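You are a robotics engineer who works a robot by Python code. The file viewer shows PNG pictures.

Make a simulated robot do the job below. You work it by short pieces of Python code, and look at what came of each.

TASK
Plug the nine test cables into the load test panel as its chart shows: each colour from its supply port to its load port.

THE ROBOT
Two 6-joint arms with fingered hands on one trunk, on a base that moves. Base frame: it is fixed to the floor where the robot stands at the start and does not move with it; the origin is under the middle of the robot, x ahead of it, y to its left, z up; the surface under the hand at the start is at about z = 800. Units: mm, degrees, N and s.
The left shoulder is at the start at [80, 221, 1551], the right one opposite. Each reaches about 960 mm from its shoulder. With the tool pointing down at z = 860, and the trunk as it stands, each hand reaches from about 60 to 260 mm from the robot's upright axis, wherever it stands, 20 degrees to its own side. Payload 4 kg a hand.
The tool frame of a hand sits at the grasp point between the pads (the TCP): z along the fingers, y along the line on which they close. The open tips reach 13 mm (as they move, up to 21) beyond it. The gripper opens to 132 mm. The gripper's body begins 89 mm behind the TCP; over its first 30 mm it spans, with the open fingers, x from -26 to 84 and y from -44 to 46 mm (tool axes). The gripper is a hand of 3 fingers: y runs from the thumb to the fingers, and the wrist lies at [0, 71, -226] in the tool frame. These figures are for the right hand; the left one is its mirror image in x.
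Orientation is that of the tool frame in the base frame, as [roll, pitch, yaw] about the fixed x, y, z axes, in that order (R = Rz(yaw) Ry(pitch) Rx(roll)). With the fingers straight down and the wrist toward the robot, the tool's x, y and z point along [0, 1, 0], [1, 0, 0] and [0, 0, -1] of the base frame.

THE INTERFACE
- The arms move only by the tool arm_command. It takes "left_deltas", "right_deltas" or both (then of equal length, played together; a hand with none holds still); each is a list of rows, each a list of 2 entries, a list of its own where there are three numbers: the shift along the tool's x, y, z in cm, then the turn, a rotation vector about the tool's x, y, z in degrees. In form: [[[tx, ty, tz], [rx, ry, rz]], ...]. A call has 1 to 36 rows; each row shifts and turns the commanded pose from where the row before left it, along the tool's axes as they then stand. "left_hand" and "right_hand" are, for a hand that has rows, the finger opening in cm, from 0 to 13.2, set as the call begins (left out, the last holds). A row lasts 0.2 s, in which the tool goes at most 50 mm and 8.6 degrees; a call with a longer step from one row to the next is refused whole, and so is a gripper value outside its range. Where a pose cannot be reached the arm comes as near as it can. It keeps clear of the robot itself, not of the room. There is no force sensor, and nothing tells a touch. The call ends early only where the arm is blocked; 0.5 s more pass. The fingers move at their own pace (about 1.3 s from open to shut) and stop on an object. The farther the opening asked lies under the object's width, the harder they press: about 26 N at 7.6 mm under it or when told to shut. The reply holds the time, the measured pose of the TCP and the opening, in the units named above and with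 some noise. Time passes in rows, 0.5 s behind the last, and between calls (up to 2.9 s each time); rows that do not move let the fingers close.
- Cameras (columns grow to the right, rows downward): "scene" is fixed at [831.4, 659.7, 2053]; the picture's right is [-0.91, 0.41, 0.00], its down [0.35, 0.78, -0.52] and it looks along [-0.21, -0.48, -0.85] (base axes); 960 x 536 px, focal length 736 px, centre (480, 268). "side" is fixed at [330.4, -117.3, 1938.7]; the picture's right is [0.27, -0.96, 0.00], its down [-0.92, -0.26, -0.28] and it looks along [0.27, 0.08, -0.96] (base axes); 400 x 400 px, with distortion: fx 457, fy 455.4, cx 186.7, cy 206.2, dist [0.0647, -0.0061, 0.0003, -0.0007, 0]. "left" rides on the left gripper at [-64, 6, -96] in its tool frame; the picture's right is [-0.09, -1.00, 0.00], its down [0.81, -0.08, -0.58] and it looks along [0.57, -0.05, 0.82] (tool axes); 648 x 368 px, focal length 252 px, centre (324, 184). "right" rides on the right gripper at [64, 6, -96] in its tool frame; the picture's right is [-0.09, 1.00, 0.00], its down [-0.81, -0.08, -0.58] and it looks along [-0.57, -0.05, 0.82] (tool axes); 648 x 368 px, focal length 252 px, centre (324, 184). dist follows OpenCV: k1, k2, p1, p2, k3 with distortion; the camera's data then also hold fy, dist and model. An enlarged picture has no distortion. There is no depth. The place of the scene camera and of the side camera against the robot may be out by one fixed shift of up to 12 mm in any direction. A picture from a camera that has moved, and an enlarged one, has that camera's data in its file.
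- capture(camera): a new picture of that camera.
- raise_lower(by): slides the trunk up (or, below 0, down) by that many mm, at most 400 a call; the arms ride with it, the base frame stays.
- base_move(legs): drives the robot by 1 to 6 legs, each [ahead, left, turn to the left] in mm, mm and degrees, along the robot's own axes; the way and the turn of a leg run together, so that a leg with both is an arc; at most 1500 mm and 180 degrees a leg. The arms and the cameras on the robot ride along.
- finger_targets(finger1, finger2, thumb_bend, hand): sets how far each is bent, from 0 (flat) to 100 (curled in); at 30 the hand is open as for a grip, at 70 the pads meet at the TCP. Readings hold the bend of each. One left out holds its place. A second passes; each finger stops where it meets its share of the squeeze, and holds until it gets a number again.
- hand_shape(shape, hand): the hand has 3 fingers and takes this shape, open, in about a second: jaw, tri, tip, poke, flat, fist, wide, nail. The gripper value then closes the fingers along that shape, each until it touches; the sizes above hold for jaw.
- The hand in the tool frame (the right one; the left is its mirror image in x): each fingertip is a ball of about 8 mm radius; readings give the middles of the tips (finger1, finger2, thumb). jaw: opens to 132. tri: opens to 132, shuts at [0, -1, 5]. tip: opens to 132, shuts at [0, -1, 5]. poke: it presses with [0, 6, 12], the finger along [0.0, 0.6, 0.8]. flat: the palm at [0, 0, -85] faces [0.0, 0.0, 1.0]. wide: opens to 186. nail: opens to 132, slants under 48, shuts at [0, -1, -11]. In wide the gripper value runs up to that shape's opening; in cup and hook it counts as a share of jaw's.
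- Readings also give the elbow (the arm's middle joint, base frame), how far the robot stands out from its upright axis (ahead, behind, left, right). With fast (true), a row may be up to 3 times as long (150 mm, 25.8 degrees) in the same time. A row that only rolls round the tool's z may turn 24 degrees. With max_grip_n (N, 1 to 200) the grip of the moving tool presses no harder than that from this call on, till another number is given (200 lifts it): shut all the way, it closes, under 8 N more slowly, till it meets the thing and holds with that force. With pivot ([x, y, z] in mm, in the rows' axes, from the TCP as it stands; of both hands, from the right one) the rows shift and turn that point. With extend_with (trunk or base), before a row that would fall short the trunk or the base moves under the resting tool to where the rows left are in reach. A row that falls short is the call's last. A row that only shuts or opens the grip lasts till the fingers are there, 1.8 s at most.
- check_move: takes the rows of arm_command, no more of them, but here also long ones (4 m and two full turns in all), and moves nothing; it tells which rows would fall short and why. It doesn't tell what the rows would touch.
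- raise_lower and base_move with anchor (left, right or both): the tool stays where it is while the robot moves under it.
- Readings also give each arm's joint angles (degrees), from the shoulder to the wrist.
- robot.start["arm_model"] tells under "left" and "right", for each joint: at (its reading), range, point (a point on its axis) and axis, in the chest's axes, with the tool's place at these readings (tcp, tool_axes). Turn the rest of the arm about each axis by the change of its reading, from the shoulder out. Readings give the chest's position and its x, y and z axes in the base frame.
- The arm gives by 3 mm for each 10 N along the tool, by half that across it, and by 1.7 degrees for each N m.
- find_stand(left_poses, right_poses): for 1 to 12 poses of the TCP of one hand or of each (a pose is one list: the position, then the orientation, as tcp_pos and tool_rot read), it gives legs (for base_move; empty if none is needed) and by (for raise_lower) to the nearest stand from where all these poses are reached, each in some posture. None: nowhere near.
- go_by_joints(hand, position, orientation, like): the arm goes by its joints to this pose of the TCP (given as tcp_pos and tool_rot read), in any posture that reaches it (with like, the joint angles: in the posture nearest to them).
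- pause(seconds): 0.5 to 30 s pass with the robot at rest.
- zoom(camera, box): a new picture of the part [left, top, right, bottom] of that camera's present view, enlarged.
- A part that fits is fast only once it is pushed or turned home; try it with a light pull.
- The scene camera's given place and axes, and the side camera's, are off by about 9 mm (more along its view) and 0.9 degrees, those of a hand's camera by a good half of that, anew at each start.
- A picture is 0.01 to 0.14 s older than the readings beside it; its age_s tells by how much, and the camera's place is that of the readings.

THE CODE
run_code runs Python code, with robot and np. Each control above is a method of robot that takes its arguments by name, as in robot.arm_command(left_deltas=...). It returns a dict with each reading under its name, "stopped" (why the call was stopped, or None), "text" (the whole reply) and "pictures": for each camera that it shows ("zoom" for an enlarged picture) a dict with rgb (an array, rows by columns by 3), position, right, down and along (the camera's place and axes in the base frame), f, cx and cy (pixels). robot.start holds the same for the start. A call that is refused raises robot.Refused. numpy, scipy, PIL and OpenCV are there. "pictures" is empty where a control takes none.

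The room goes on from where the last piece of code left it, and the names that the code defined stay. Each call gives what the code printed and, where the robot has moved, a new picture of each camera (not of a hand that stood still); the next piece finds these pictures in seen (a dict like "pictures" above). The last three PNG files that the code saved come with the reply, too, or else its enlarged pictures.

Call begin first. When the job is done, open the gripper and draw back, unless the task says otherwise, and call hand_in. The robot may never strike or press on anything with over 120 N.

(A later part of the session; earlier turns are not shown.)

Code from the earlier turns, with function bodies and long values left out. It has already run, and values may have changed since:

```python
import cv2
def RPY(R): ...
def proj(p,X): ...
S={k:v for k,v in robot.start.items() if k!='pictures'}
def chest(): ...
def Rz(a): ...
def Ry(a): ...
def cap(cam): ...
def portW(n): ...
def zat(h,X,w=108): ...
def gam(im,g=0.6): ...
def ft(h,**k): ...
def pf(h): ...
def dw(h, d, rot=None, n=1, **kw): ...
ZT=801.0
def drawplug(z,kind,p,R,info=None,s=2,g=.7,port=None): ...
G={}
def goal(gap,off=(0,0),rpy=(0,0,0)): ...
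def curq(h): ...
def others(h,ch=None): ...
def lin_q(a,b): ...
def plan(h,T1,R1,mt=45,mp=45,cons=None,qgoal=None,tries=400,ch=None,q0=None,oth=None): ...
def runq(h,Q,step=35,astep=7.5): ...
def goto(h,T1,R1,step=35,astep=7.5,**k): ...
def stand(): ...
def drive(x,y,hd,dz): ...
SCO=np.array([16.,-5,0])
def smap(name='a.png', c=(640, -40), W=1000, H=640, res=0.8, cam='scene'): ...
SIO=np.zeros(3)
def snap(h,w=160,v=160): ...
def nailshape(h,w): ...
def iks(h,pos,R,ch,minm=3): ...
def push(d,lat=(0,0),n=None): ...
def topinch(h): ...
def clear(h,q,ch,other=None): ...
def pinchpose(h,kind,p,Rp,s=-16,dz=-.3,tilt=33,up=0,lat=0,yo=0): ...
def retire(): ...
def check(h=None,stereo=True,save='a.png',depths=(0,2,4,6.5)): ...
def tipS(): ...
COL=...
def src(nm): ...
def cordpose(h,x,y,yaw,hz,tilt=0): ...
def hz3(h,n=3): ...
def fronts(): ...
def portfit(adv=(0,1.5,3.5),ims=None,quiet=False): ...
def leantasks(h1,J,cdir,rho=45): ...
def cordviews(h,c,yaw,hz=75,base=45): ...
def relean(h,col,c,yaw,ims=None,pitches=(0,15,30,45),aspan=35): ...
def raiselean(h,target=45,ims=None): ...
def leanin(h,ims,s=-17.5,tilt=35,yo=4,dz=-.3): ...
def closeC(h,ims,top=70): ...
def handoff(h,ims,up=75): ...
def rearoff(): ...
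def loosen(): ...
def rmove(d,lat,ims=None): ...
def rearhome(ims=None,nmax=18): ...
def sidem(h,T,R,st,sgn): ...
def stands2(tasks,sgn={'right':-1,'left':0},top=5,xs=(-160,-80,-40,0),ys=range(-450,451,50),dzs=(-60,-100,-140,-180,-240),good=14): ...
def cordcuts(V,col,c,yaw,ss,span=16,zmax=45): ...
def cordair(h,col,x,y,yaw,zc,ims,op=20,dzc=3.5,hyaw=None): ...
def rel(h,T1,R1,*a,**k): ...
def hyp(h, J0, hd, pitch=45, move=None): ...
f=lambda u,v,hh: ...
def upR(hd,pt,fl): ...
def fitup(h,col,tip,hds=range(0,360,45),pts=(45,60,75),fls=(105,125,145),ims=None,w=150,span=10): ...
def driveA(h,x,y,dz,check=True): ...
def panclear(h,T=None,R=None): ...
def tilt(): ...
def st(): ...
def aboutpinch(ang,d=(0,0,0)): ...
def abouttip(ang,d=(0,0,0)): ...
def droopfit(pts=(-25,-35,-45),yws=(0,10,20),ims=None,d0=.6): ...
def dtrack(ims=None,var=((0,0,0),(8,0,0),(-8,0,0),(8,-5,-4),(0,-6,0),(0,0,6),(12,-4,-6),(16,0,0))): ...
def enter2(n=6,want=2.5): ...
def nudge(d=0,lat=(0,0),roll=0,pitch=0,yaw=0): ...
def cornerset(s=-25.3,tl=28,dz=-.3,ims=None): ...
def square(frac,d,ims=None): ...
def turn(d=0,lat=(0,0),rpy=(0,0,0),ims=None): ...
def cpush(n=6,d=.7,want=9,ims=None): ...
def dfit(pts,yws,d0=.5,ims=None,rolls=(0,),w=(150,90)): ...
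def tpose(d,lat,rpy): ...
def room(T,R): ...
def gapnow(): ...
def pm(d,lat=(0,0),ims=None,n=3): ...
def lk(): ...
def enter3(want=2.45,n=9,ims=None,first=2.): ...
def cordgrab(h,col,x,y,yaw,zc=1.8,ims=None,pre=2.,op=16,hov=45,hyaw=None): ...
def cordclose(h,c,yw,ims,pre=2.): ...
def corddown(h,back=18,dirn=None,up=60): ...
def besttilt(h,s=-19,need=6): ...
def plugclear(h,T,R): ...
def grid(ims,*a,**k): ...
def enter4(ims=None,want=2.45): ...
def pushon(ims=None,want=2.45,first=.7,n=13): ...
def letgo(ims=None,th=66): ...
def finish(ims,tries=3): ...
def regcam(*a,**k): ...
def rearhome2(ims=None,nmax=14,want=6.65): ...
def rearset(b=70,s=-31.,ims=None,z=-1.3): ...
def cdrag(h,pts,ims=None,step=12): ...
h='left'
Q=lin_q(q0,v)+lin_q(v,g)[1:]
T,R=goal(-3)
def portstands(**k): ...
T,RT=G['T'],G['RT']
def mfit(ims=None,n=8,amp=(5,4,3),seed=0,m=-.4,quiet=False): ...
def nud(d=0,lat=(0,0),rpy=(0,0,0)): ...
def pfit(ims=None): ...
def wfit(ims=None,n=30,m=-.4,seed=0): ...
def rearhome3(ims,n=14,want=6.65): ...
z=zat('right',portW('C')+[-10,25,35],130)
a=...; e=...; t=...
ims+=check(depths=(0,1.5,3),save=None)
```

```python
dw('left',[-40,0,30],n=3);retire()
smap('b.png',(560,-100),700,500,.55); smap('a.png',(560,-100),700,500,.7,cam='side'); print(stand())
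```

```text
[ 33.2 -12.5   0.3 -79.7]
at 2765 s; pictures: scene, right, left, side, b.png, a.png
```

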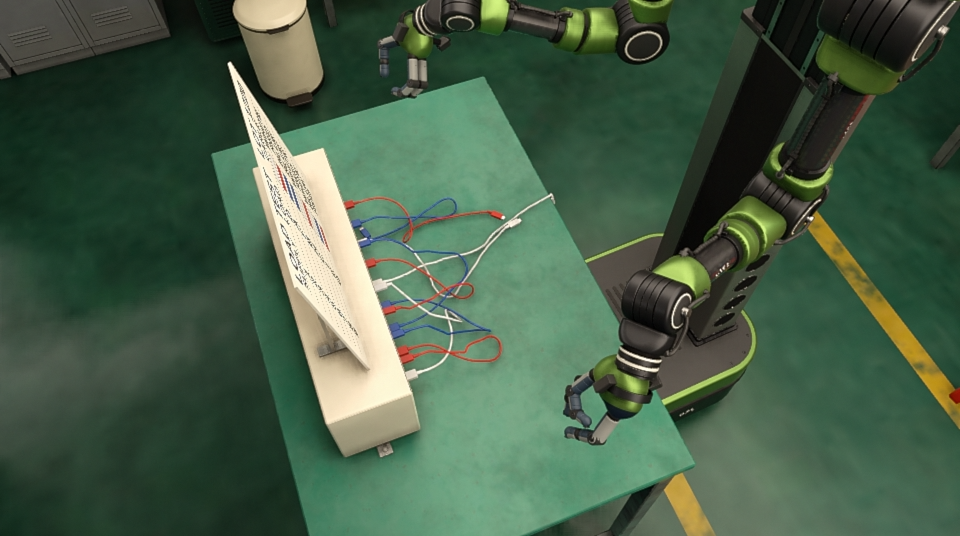

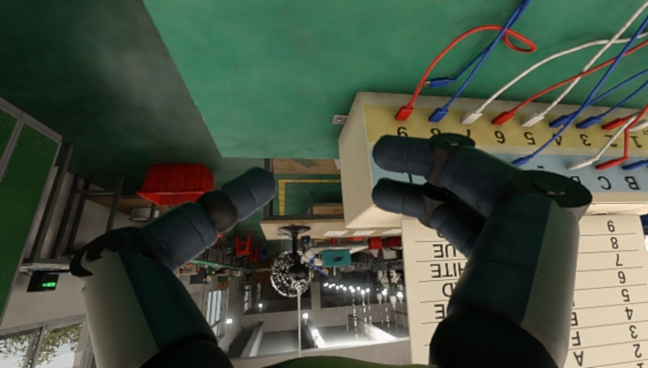

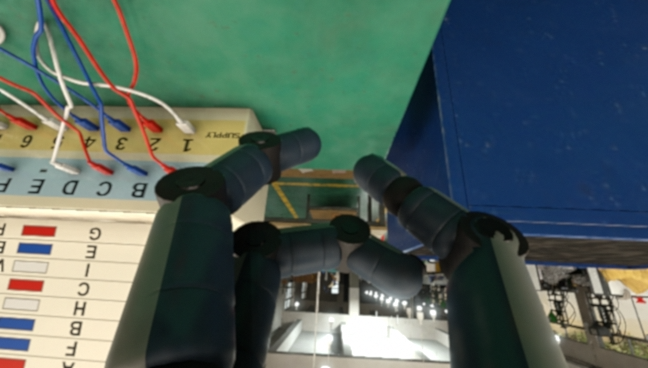

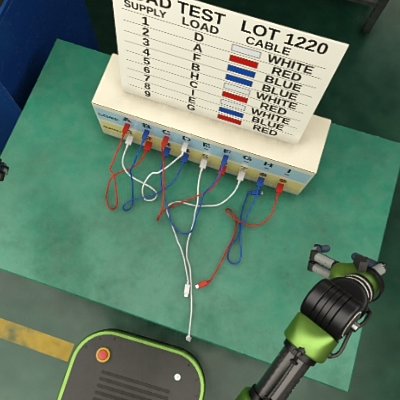

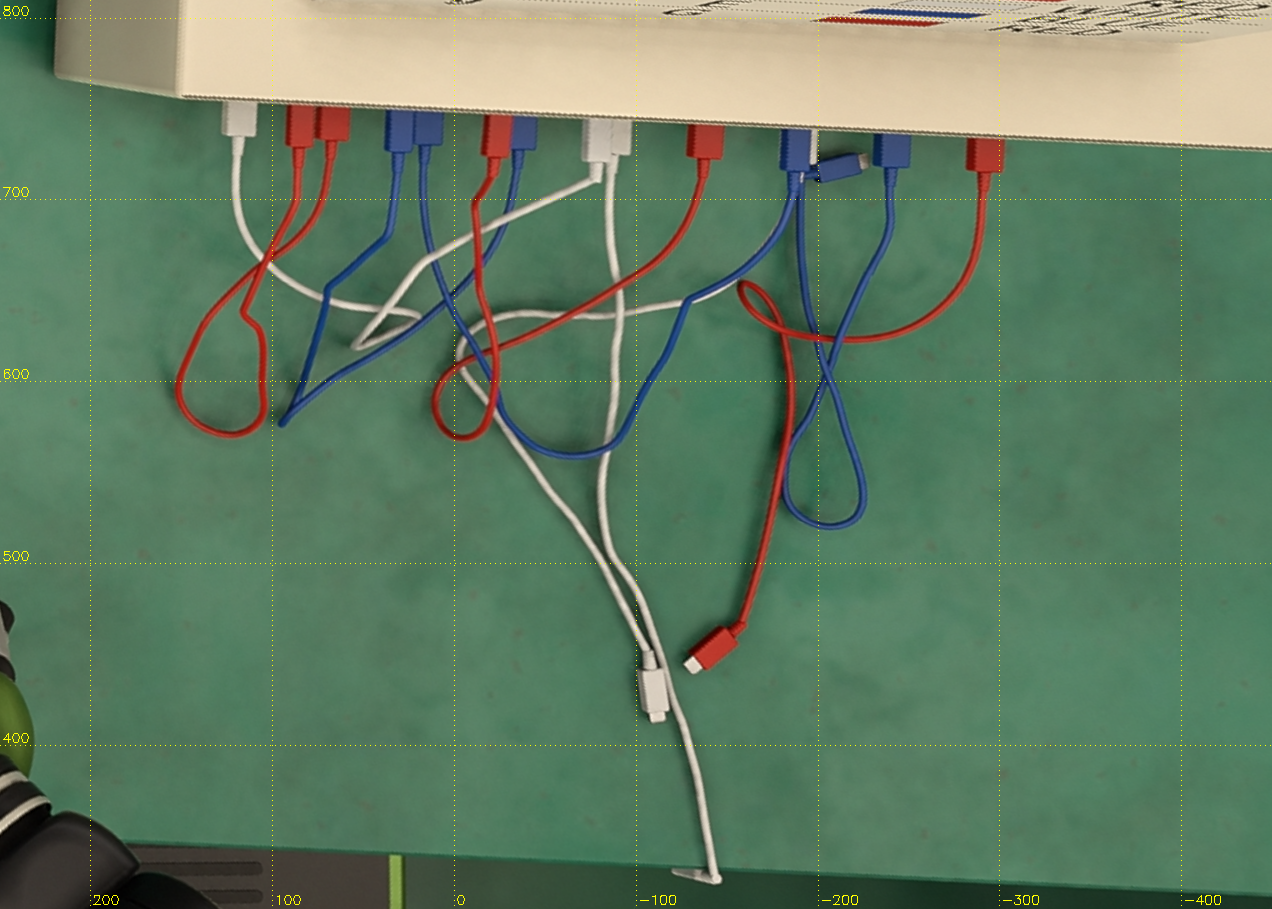

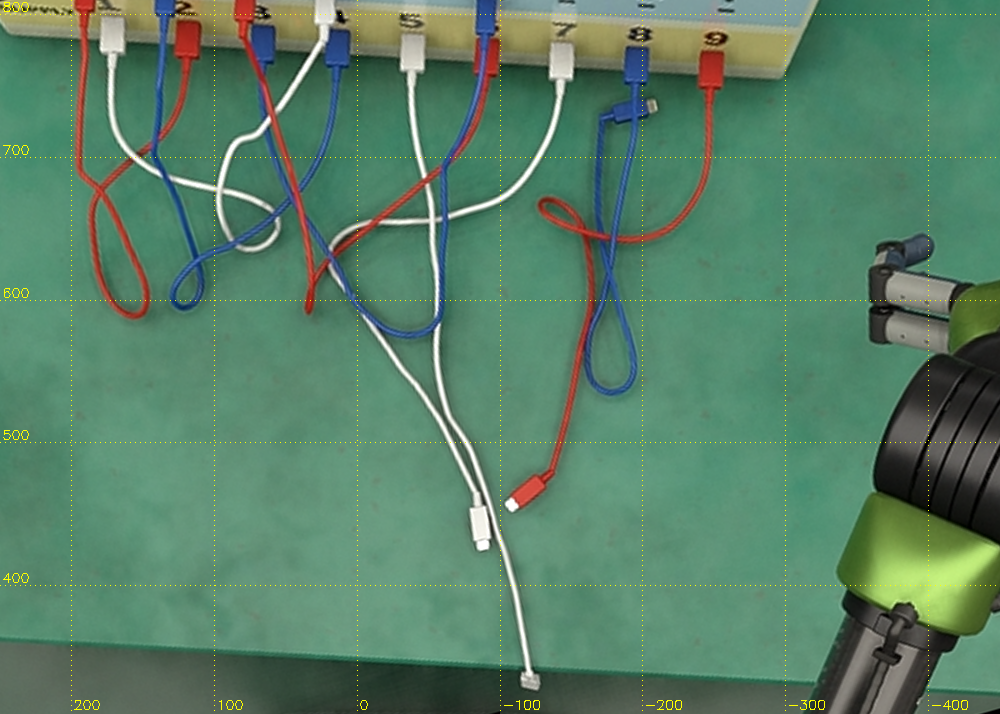

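```python
tasks=[('right',*cordpose('right',392,-135,190,z)) for z in(8,70)]+[('right',*cordpose('right',470,-255,185,z)) for z in(10,60)]+leantasks('left',(405,-228),152,30)
for sg in(1,-1):
    print(sg,stands2(tasks,{'right':sg,'left':0},top=4,xs=(-160,-120,-80,-40,0),ys=range(-400,51,50),dzs=(-60,-80,-120,-160)))
```

```text
1 [((-40, -50, 0, -80), 15), ((0, -100, 0, -80), 17), ((0, -100, 0, -60), 15), ((-80, -50, 0, -80), 16)]
-1 []
at 2765 s; pictures: none, as the robot has not moved
```

```python
sts=stands2(tasks,{'right':1,'left':0},top=4,xs=(-120,-80,-40,0),ys=range(-300,-49,50),dzs=(-60,-80,-120),good=28);print(sts)
drive(*sts[0][0])
h='right';G['h']=h;nailshape(h,14)
V=cordviews(h,(385,-135),190,80,40)
P=cordcuts(V,'white',(325,-143),190,range(-10,-121,-10),span=12)
grid([gam(z['rgb'])[::-1,::-1] for z in V],'a.png')
```

```text
[((0, -300, 0, -80), 30), ((-80, -250, 0, -80), 29), ((-40, -300, 0, -80), 32), ((-40, -300, 0, -60), 29)]
 stand [   2.5 -297.1    0.1  -79.3]
  s -50 [ 373.6 -130.5    3.2]
  s -60 [ 383.4 -128.4    3.6]
  s -70 [ 393.1 -125.8    2.8]
  s -80 [ 402.7 -123.2    2.8]
  s -90 [ 412.4 -120.6    3.6]
  s -100 [ 421.5 -114.4   27.6]
  s -110 [ 431.2 -112.1   16.8]
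  s -120 [ 441.1 -110.3    3.2]
at 2779 s; pictures: scene, right, left, side, a.png
```

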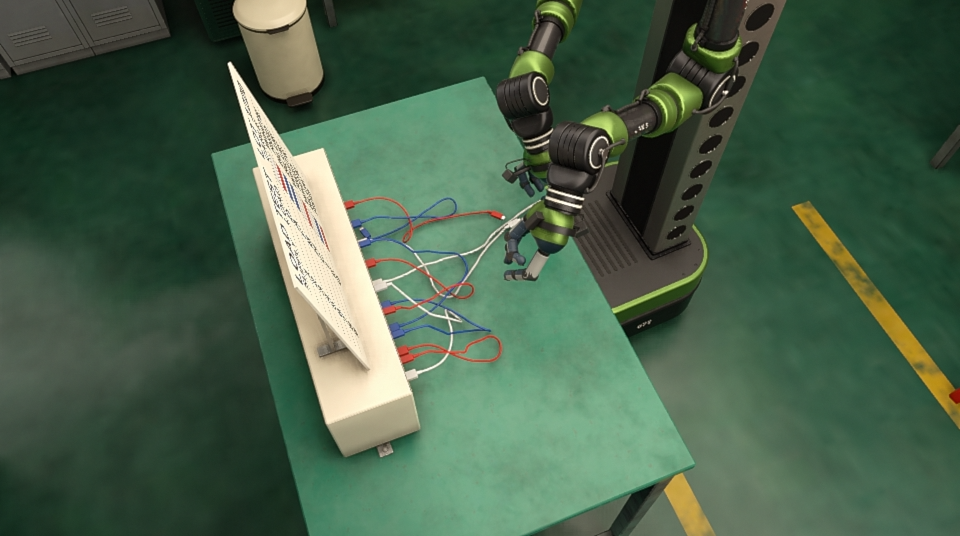

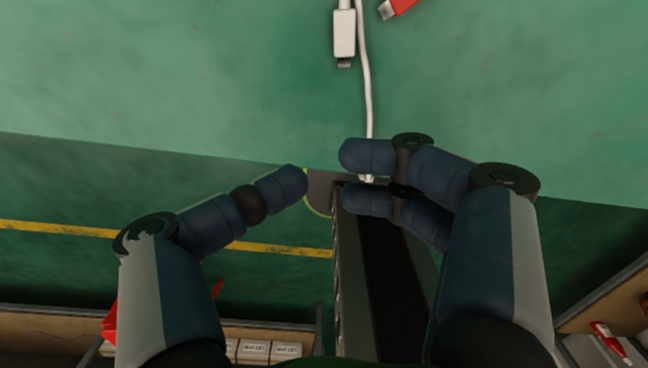

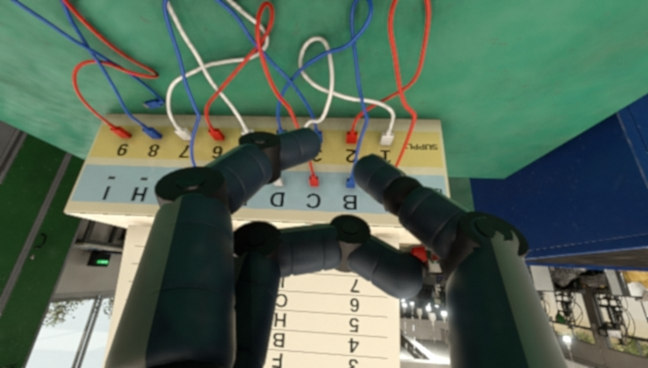

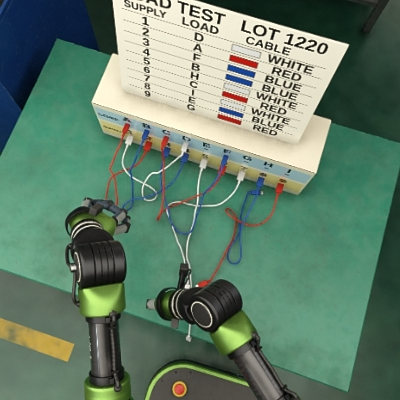

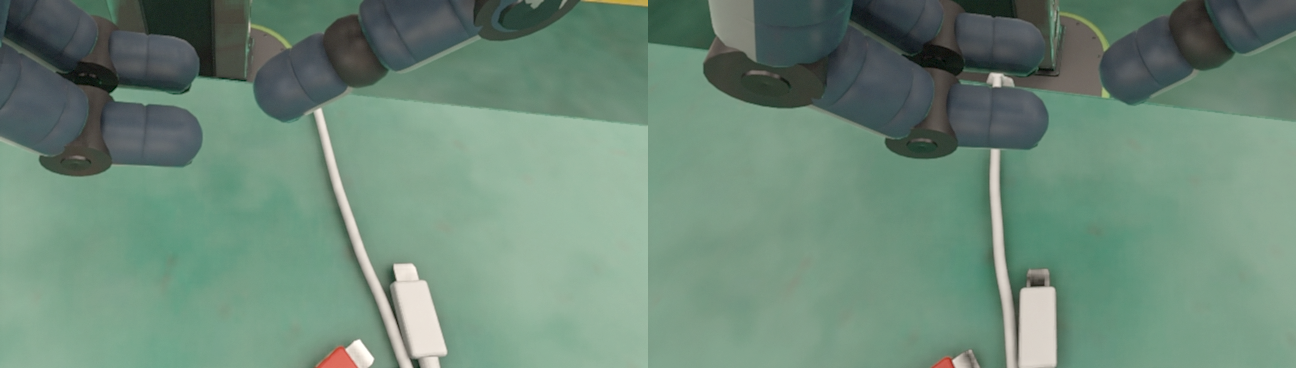

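```python
ims=[]
c,yw=cordgrab('right','white',395,-125.3,193,2.2,ims,op=13)
dw('right',[4,0,22],n=4);ims.append(snap('right',420,200))
z=zat('left',np.array([340,-110,820.]),120) if False else None
def sz(X,w=70,cam='scene'):
    off=SCO if cam=='scene' else SIO;u,v=proj(cap(cam),np.array(X,float)-off);return robot.zoom(camera=cam,box=[float(u-w),float(v-w*.56),float(u+w),float(v+w*.56)])['pictures']['zoom']['rgb']
ims.append(cv2.resize(sz([345,-110,820],60),(648,368)))
grid(ims,'a.png')
```

```text
cord [ 395.1 -125.9  803.2] yaw 194.8 n 15 dia 3.6
 cord [ 394.8 -124.7  803.2] yaw 194.8 n 15 dia 3.4
[76.0, 76.0, 61.0] [[11.5, 4.4, -10.6], [-11.6, 4.0, -9.9], [0.0, -6.8, -11.9]] 0.0 nail
at 2789 s; pictures: scene, right, side, a.png
```

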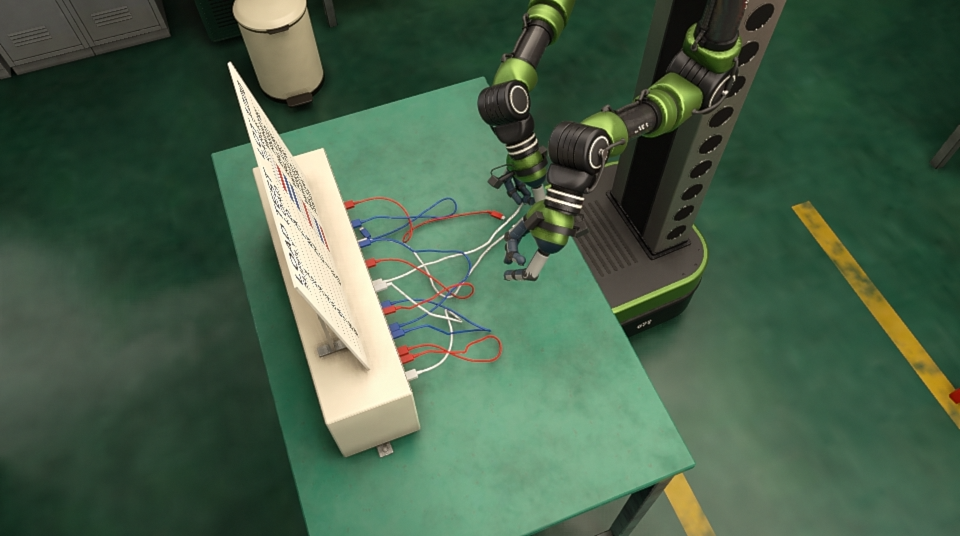

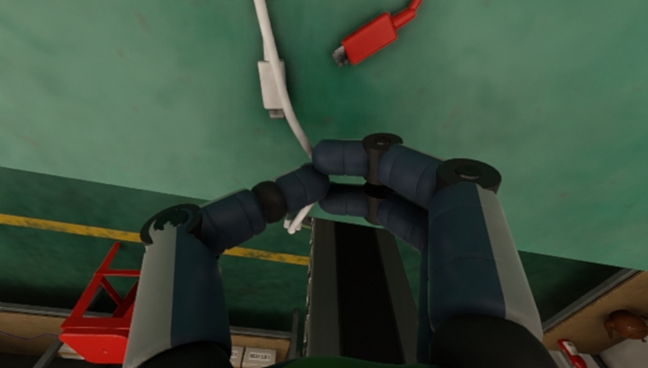

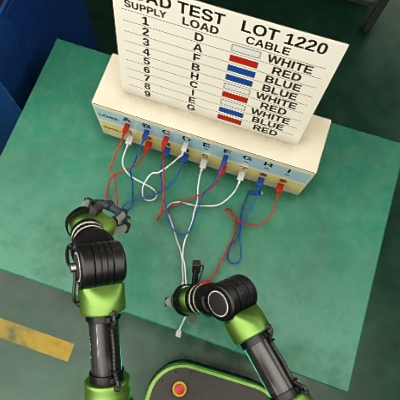

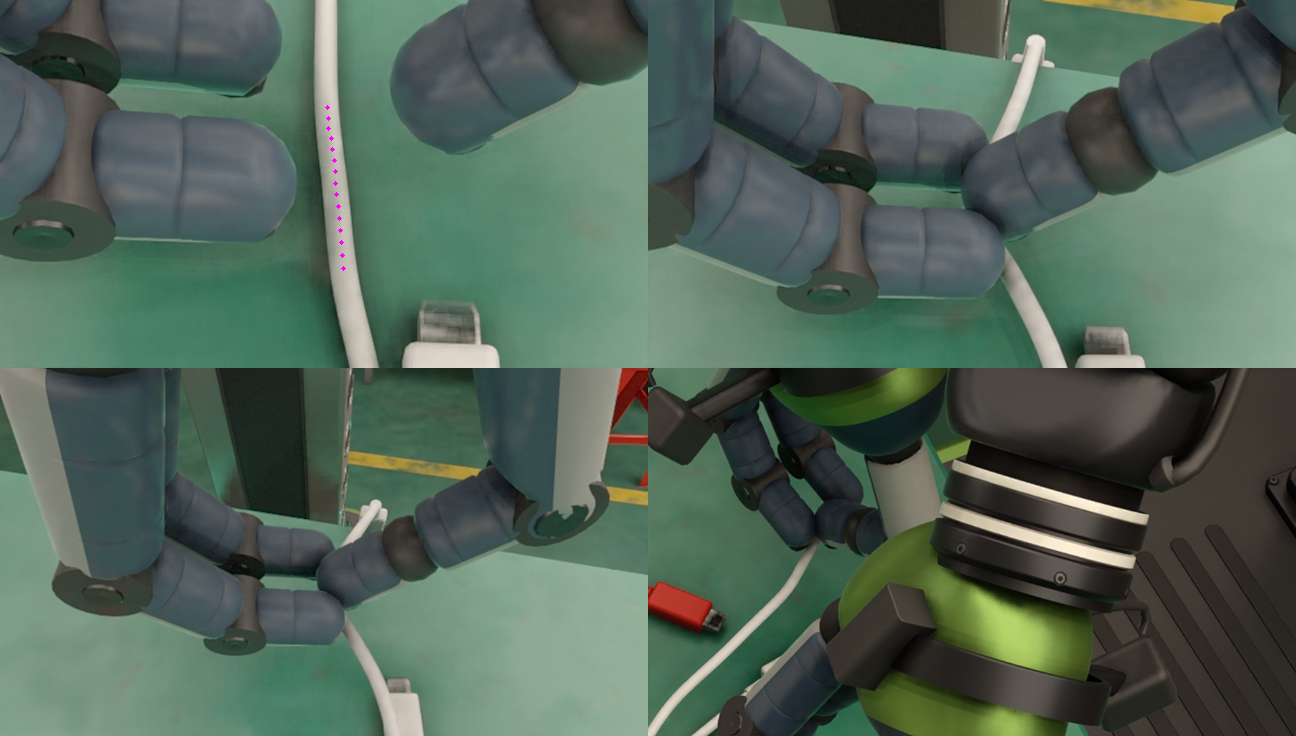

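```python
ims=[];cdrag('right',[(402,-126,195,72),(415,-170,192,72),(440,-255,188,72)],step=10)
ims.append(snap('right',420,200))
h='left';G['col']='white';hd=180;p=np.array([365,-240,ZT+3.])
def hoverpose(h1,p,Rp,up=50,pitch=42):
    R0=Rz(RPY(Rp)[2])@Ry(pitch);c=p+Rp@[-15,0,0];c[2]=ZT+16
    T,R=pinchpose(h1,'C',c+R0@[15,0,0],R0,yo=-4 if h1=='left' else 4);return T+R0[:,2]*12+[0,0,up-10],R
G.update(h=h,kind='C');topinch(h);T,R=hoverpose(h,p+[-25,10,0],Rz(170),up=75);Q=plan(h,T,R);print(np.round(curq(h)),[np.round(q) for q in Q[::max(1,len(Q)//5)]],[round(clear(h,q,chest(),others(h,chest()))[2]) for q in Q])
grid(ims,'a.png');smap('b.png',(500,-180),500,400,.5)
```

```text
no path
Traceback (most recent call last):
  File "code441", line 7, in <module>
    G.update(h=h,kind='C');topinch(h);T,R=hoverpose(h,p+[-25,10,0],Rz(170),up=75);Q=plan(h,T,R);print(np.round(curq(h)),[np.round(q) for q in Q[::max(1,len(Q)//5)]],[round(clear(h,q,chest(),others(h,chest()))[2]) for q in Q])
                                                                                                                                                        ~~~^^^
TypeError: object of type 'NoneType' has no len()
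at 2796 s; pictures: scene, right, side, 12136_zoom.png
```

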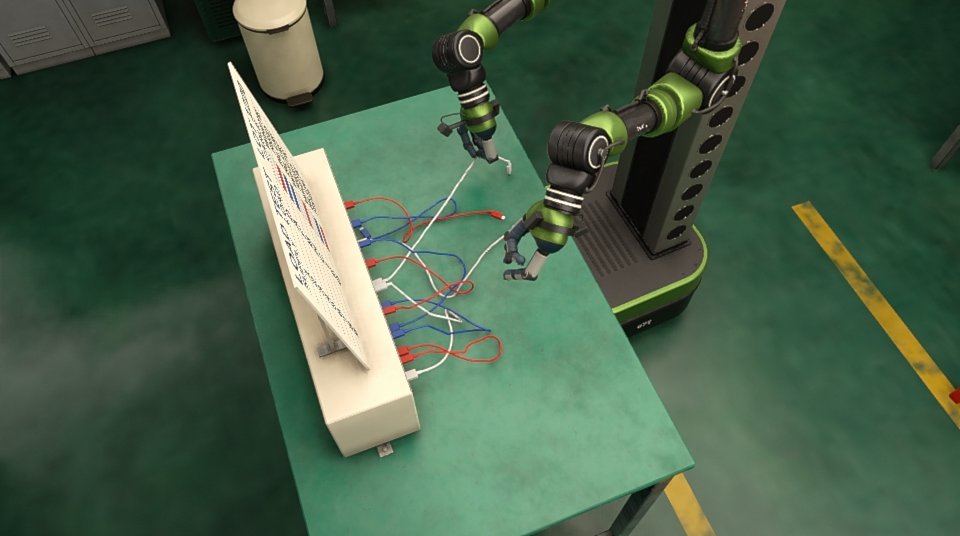

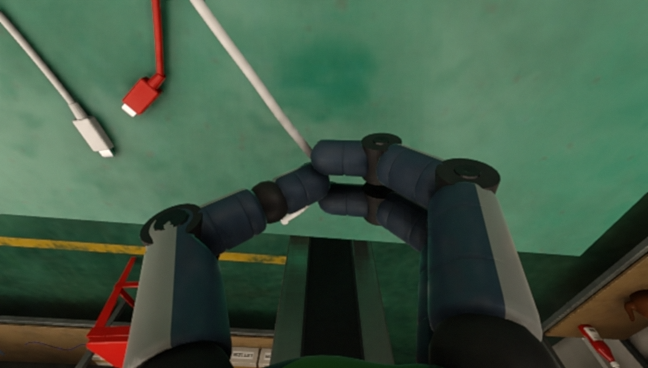

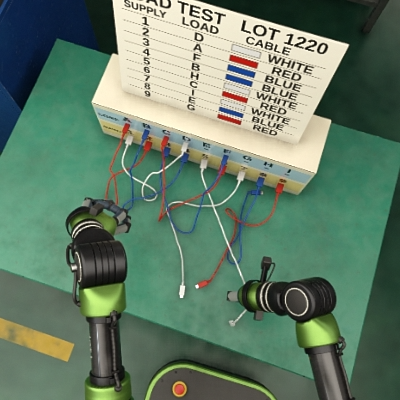

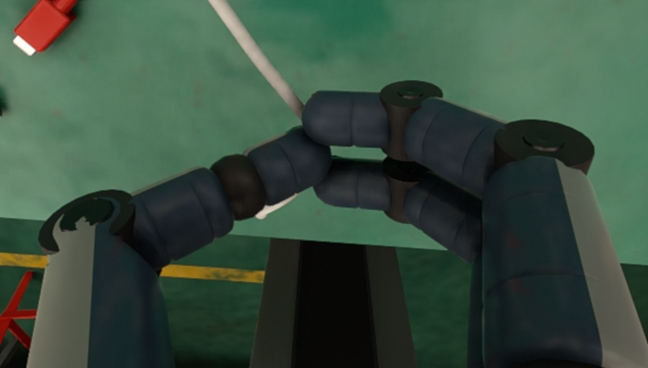

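```python
cdrag('right',[(458,-245,188,70)],step=10)
ims=[cv2.resize(sz([400,-215,835],30),(648,368)),cv2.resize(sz([400,-215,835],30,'side'),(648,368)),snap('right',260,210)]
grid(ims,'a.png')
print(np.round(curq('left')),[np.round(q) for q in iks('left',T,R,chest(),0)],[np.round(clear('left',q,chest(),others('left',chest()))[:3]) for q in iks('left',T,R,chest(),0)]);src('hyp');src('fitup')
```

```text
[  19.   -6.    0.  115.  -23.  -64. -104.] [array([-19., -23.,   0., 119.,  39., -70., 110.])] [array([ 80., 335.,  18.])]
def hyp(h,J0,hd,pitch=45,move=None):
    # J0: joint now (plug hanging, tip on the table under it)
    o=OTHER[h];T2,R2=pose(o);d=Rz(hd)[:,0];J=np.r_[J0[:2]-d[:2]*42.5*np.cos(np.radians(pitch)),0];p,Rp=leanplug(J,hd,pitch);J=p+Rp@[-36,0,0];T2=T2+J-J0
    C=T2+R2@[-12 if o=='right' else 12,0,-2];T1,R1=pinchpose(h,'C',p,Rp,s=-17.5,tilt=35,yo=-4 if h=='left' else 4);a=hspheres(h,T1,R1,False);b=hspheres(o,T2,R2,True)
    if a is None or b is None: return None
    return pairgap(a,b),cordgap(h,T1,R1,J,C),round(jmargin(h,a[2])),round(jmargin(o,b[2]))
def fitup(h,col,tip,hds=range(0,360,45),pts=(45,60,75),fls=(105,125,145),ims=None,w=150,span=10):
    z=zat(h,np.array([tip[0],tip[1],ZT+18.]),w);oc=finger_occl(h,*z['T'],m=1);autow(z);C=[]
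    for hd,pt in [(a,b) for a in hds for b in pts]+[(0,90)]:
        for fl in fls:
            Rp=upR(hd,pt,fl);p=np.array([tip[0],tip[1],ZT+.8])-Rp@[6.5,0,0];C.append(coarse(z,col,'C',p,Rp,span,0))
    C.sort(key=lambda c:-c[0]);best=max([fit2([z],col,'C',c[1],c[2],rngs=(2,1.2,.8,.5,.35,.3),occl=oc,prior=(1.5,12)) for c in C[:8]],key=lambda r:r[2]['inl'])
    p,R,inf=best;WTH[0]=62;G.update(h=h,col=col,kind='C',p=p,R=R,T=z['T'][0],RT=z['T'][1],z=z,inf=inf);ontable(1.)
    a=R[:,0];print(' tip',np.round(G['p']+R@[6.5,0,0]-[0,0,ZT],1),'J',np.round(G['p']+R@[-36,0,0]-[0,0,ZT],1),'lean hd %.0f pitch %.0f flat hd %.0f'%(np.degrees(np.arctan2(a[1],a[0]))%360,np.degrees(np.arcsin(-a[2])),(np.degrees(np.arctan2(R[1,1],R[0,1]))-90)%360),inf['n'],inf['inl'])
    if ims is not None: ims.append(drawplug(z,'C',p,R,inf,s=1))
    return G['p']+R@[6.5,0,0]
at 2797 s; pictures: scene, right, side, a.png
```

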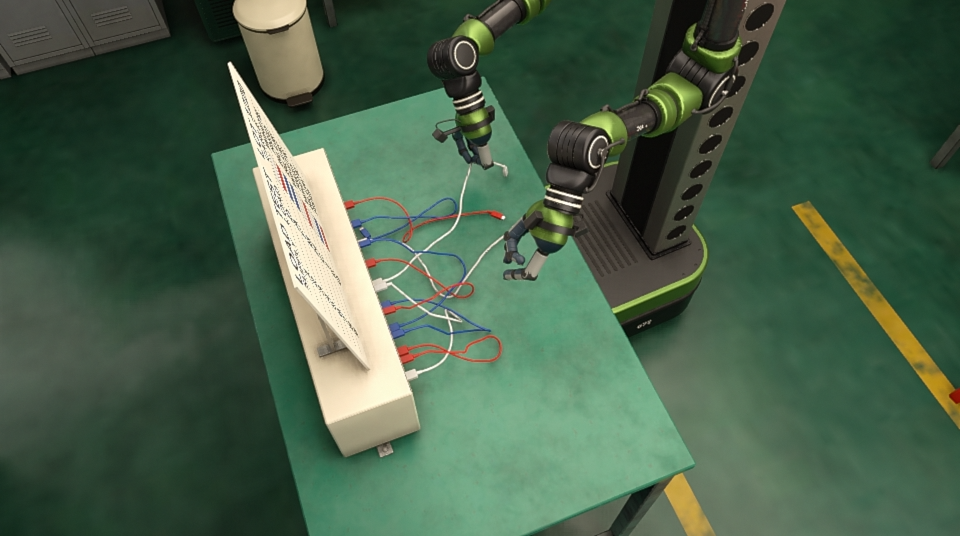

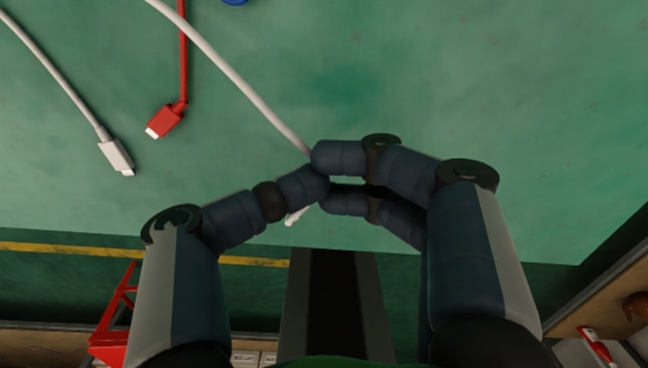

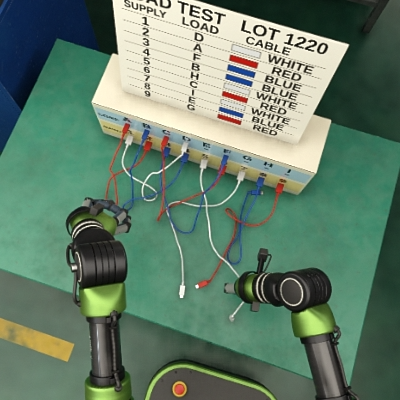

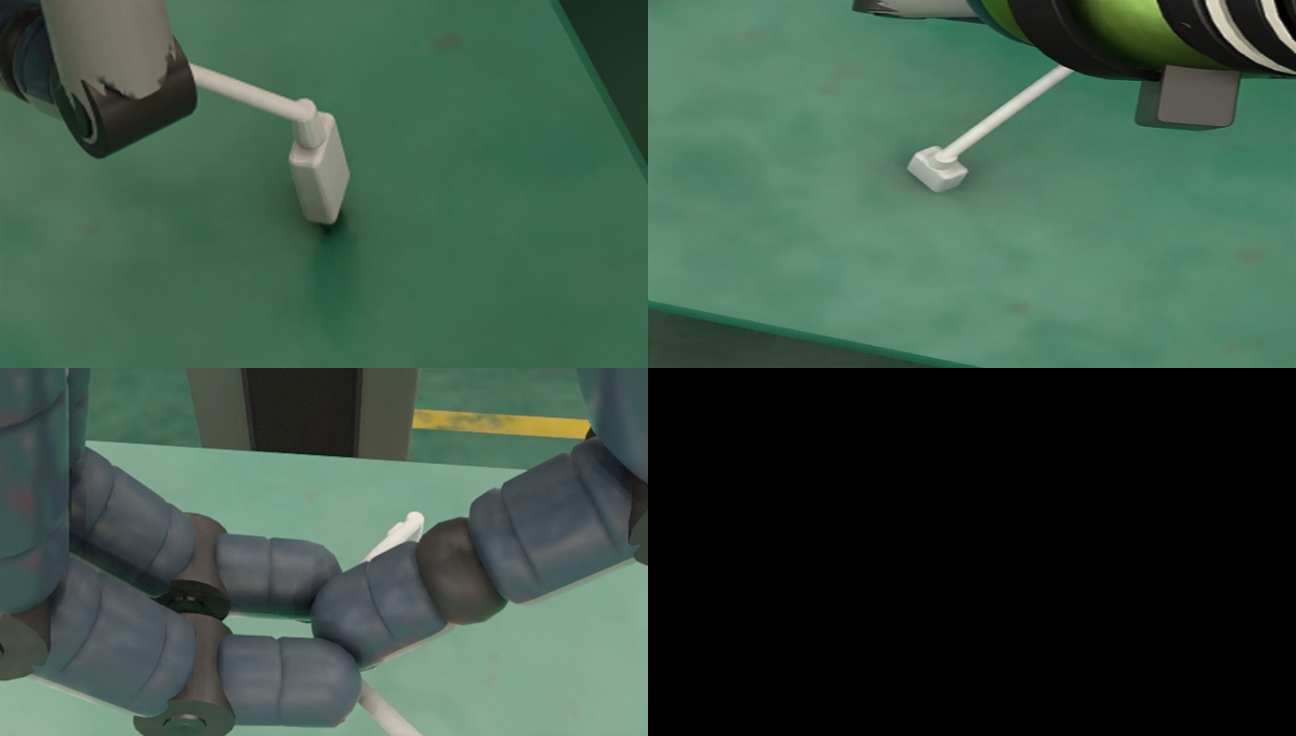

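```python
d=-Rz(162)[:,0]
for s_,z_ in[(2,-5),(6,-2),(8,-3),(8,-5),(7,-6)]: dw('right',d*s_+[0,0,z_],n=2)
ims=[cv2.resize(sz([415,-215,825],30),(648,368)),cv2.resize(sz([415,-215,825],30,'side'),(648,368))]
grid(ims,'a.png');print(hz3('right'))
T,R=hoverpose(h,np.array([395,-212,ZT+3.]),Rz(162),up=55);q=iks(h,T,R,chest(),0);print(np.round(q),np.round(clear(h,q[0],chest(),others(h,chest()))[:3]))
Q=plan(h,T,R);print(Q is not None and [np.round(q) for q in Q[::max(1,len(Q)//6)]])
```

```text
50.11054882078664
[[-10. -14.   0. 109.  44. -80.  97.]] [ 60. 277.   9.]
[array([  19.,   -6.,    0.,  115.,  -23.,  -64., -104.]), array([ 23., -15.,   0., 119.,  -5., -72., -73.]), array([ 28., -24.,   0., 122.,  13., -80., -41.]), array([ 25., -30.,   0., 123.,  27., -87., -10.]), array([  3., -23.,   0., 119.,  31., -89.,  21.]), array([ -7., -19.,   0., 114.,  36., -86.,  53.]), array([ -9., -15.,   0., 110.,  42., -82.,  85.])]
at 2802 s; pictures: scene, right, side, a.png
```

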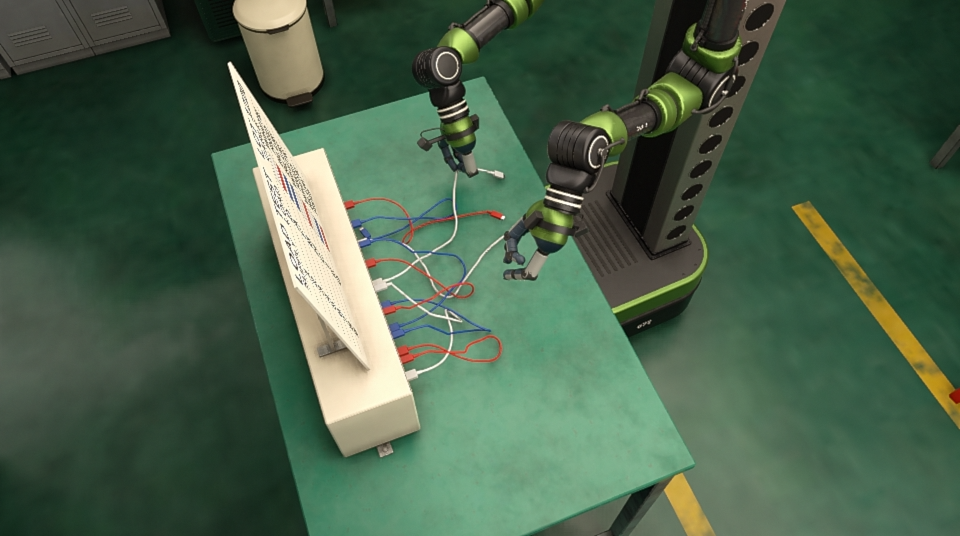

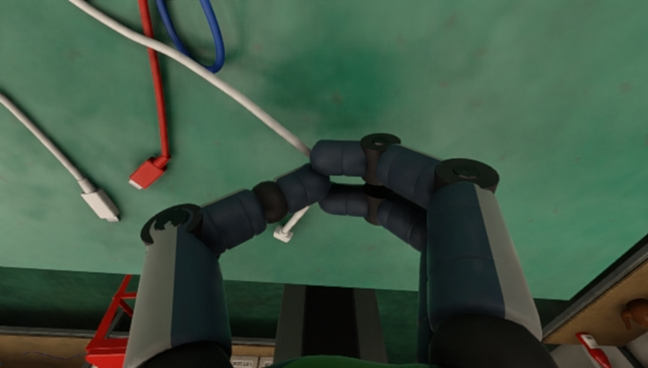

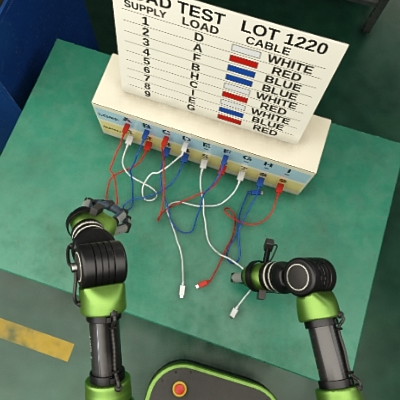

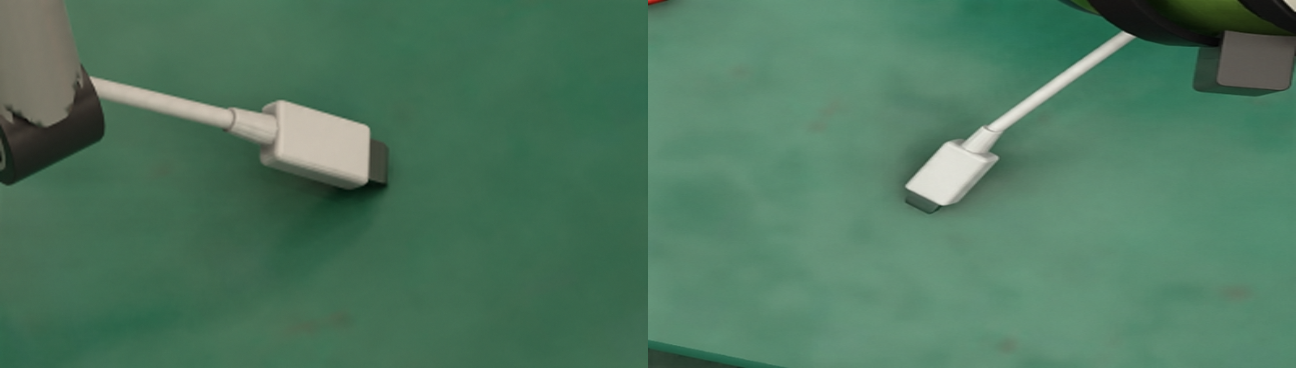

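```python
def hover2(h,p,hd,up=55):
    G.update(h=h,kind='C');topinch(h);ch=chest();oth=others(h,ch);T,R=hoverpose(h,p,Rz(hd),up=up);q0=curq(h)
    for back,u in[(70,50),(50,40),(30,60),(0,60),(90,80)]:
        g=iks(h,T+Rz(hd)@[back,-back*.6,u],R,ch,3)
        if not g: continue
        g=min(g,key=lambda q:np.abs(q-q0).max());v1=q0+(g-q0)*.2;v2=q0+(g-q0)*.75;v1[5]=max(v1[5],-55);v2[5]=max(v2[5],-55)
        Q=lin_q(q0,v1)+lin_q(v1,v2)[1:]+lin_q(v2,g)[1:];C=np.array([clear(h,q,ch,oth)[:3] for q in Q]).min(0);print(back,u,np.round(C))
        if C[0]>45 and C[1]>45 and C[2]>30:
            if not runq(h,Q,35,7.5): raise RuntimeError('short')
            break
    goto(h,T,R)
ims=[];hd=158;hover2(h,np.array([398,-212,ZT+3.]),hd)
im=relean(h,'white',np.array([410,-216,ZT+14.]),hd,ims,pitches=(20,35,50))
raiselean(h,target=47,ims=ims);tl=besttilt(h);print(tl)
grid(ims,'a.png')
```

```text
70 50 [110. 166.  53.]
 blob [ 411. -227.] axis 153
 plug [ 400.3 -224.2  806.4] [  1.6  39.3 167.7] 113 94 tip h 1.3 pinch h 16.2
 plug [ 402.1 -224.7  806.5] [  0.5  42.3 167.5] 112 108 tip h 1.2 pinch h 17.0
 plug [ 404.9 -225.3  807. ] [  0.8  49.4 168.2] 110 101 tip h 1.0 pinch h 18.9
[(37, (0, 45)), (35, (4, 43)), (33, (8, 41)), (31, (12, 40))]
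33
at 2816 s; pictures: scene, right, left, side, a.png
```

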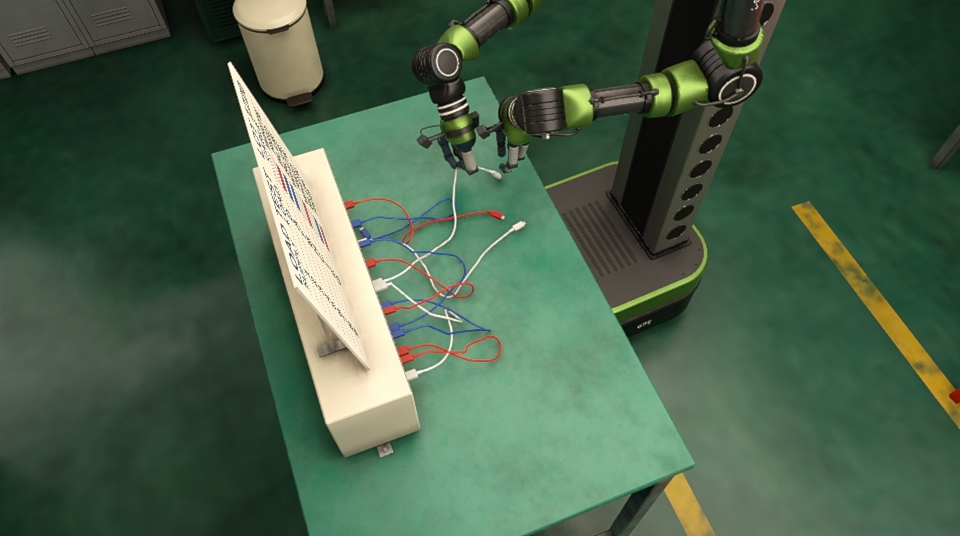

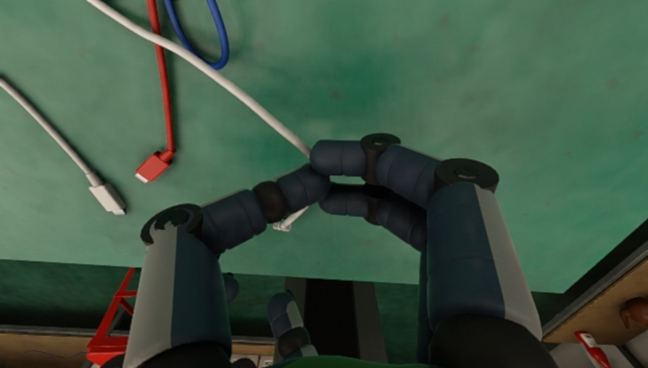

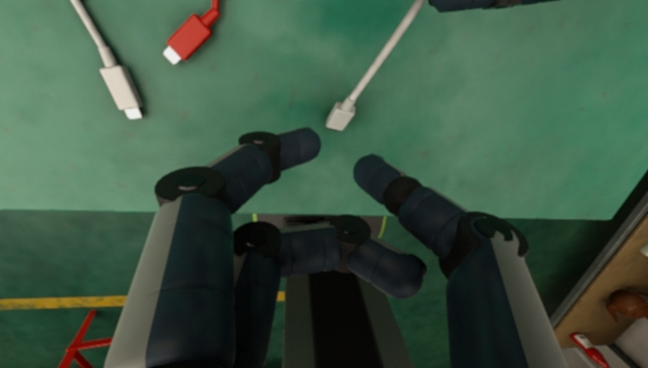

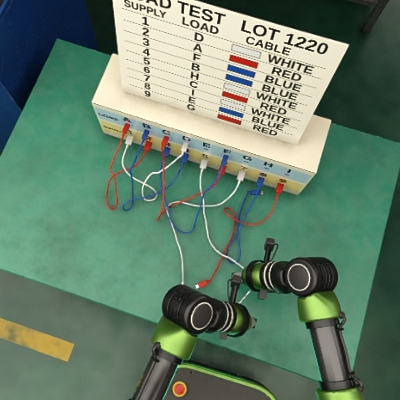

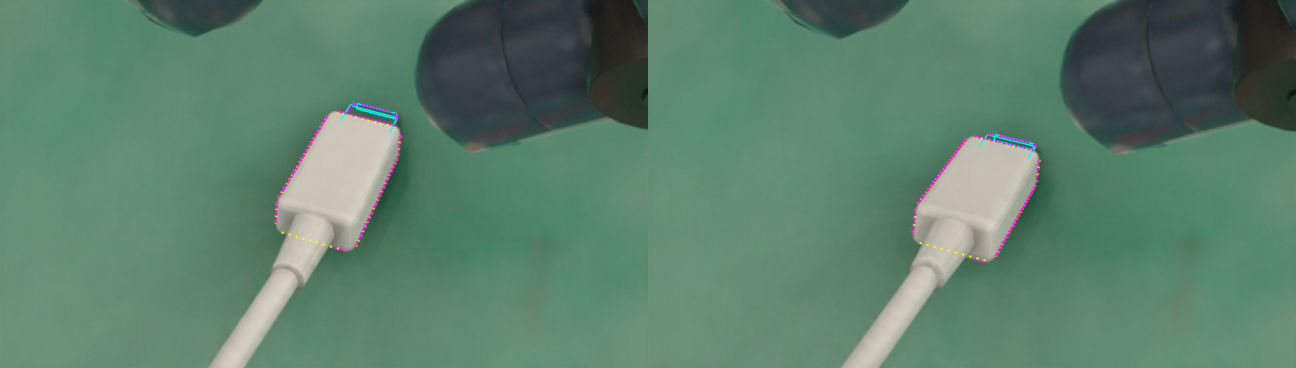

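```python
ims=[]
leanin(h,ims,s=-19,tilt=34,dz=-.5)
if closeC(h,ims): handoff(h,ims)
grid(ims,'a.png');G['port']='H';print(COL['H'],plugclear(h,*goal(-3)))
sts=portstands(top=8,dzs=(-60,-80,-100,-140));print(sts,stand())
```

```text
room ((6, (19, 14)), 15, array([ 8.8, 12.5]), 42, 276)
 plug [ 406.6 -226.2  806.6] [  0.4  51.1 167.3] 112 109 tip h 0.6 pinch h 18.9
 plug [ 407.  -225.6  805.6] [  0.5  51.1 167.4] 99 92
 plug [ 406.6 -225.6  806.7] [  0.4  50.7 167.7] 76 67
 err [-0.1 -0.4  0.1]
 tips in plug frame [-18.29 -17.35  -1.36] [-20.31  18.41   0.72] [65.0, 100.0, 65.0]
 gaps [17.8, 14.3, 11.2, 9.9, 8.9]
 fit 57 54 turn in hand [10.5 -5.3 -5.1] hand tilt 28 tips [[-19.7, -12.5, -0.1], [-19.6, 12.1, -1.6]]
 fit 60 58 turn in hand [ 0.  -0.7  0.4] hand tilt 27 tips [[-20.5, -12.6, 0.5], [-20.3, 11.9, -1.0]]
[68.0, 100.0, 70.0] [[-11.5, 11.3, 5.6], [12.3, -21.5, -43.5], [-0.1, -10.5, 5.3]] 8.9 fingers
white [(46, 'F', 12, 52.0), (138, 'D', 12, 36.0)]
[((np.float64(2.0), np.float64(-297.0), np.float64(0.0), np.float64(-79.0)), 19), ((0, -300, 0, -80), 20), ((0, -300, 0, -60), 14), ((0, -300, 0, -100), 17), ((0, -350, 0, -80), 21), ((0, -250, 0, -100), 16), ((0, -350, 0, -60), 21), ((0, -350, 0, -100), 18)] [   2.4 -297.     0.1  -79. ]
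at 2840 s; pictures: scene, right, left, side, a.png
```

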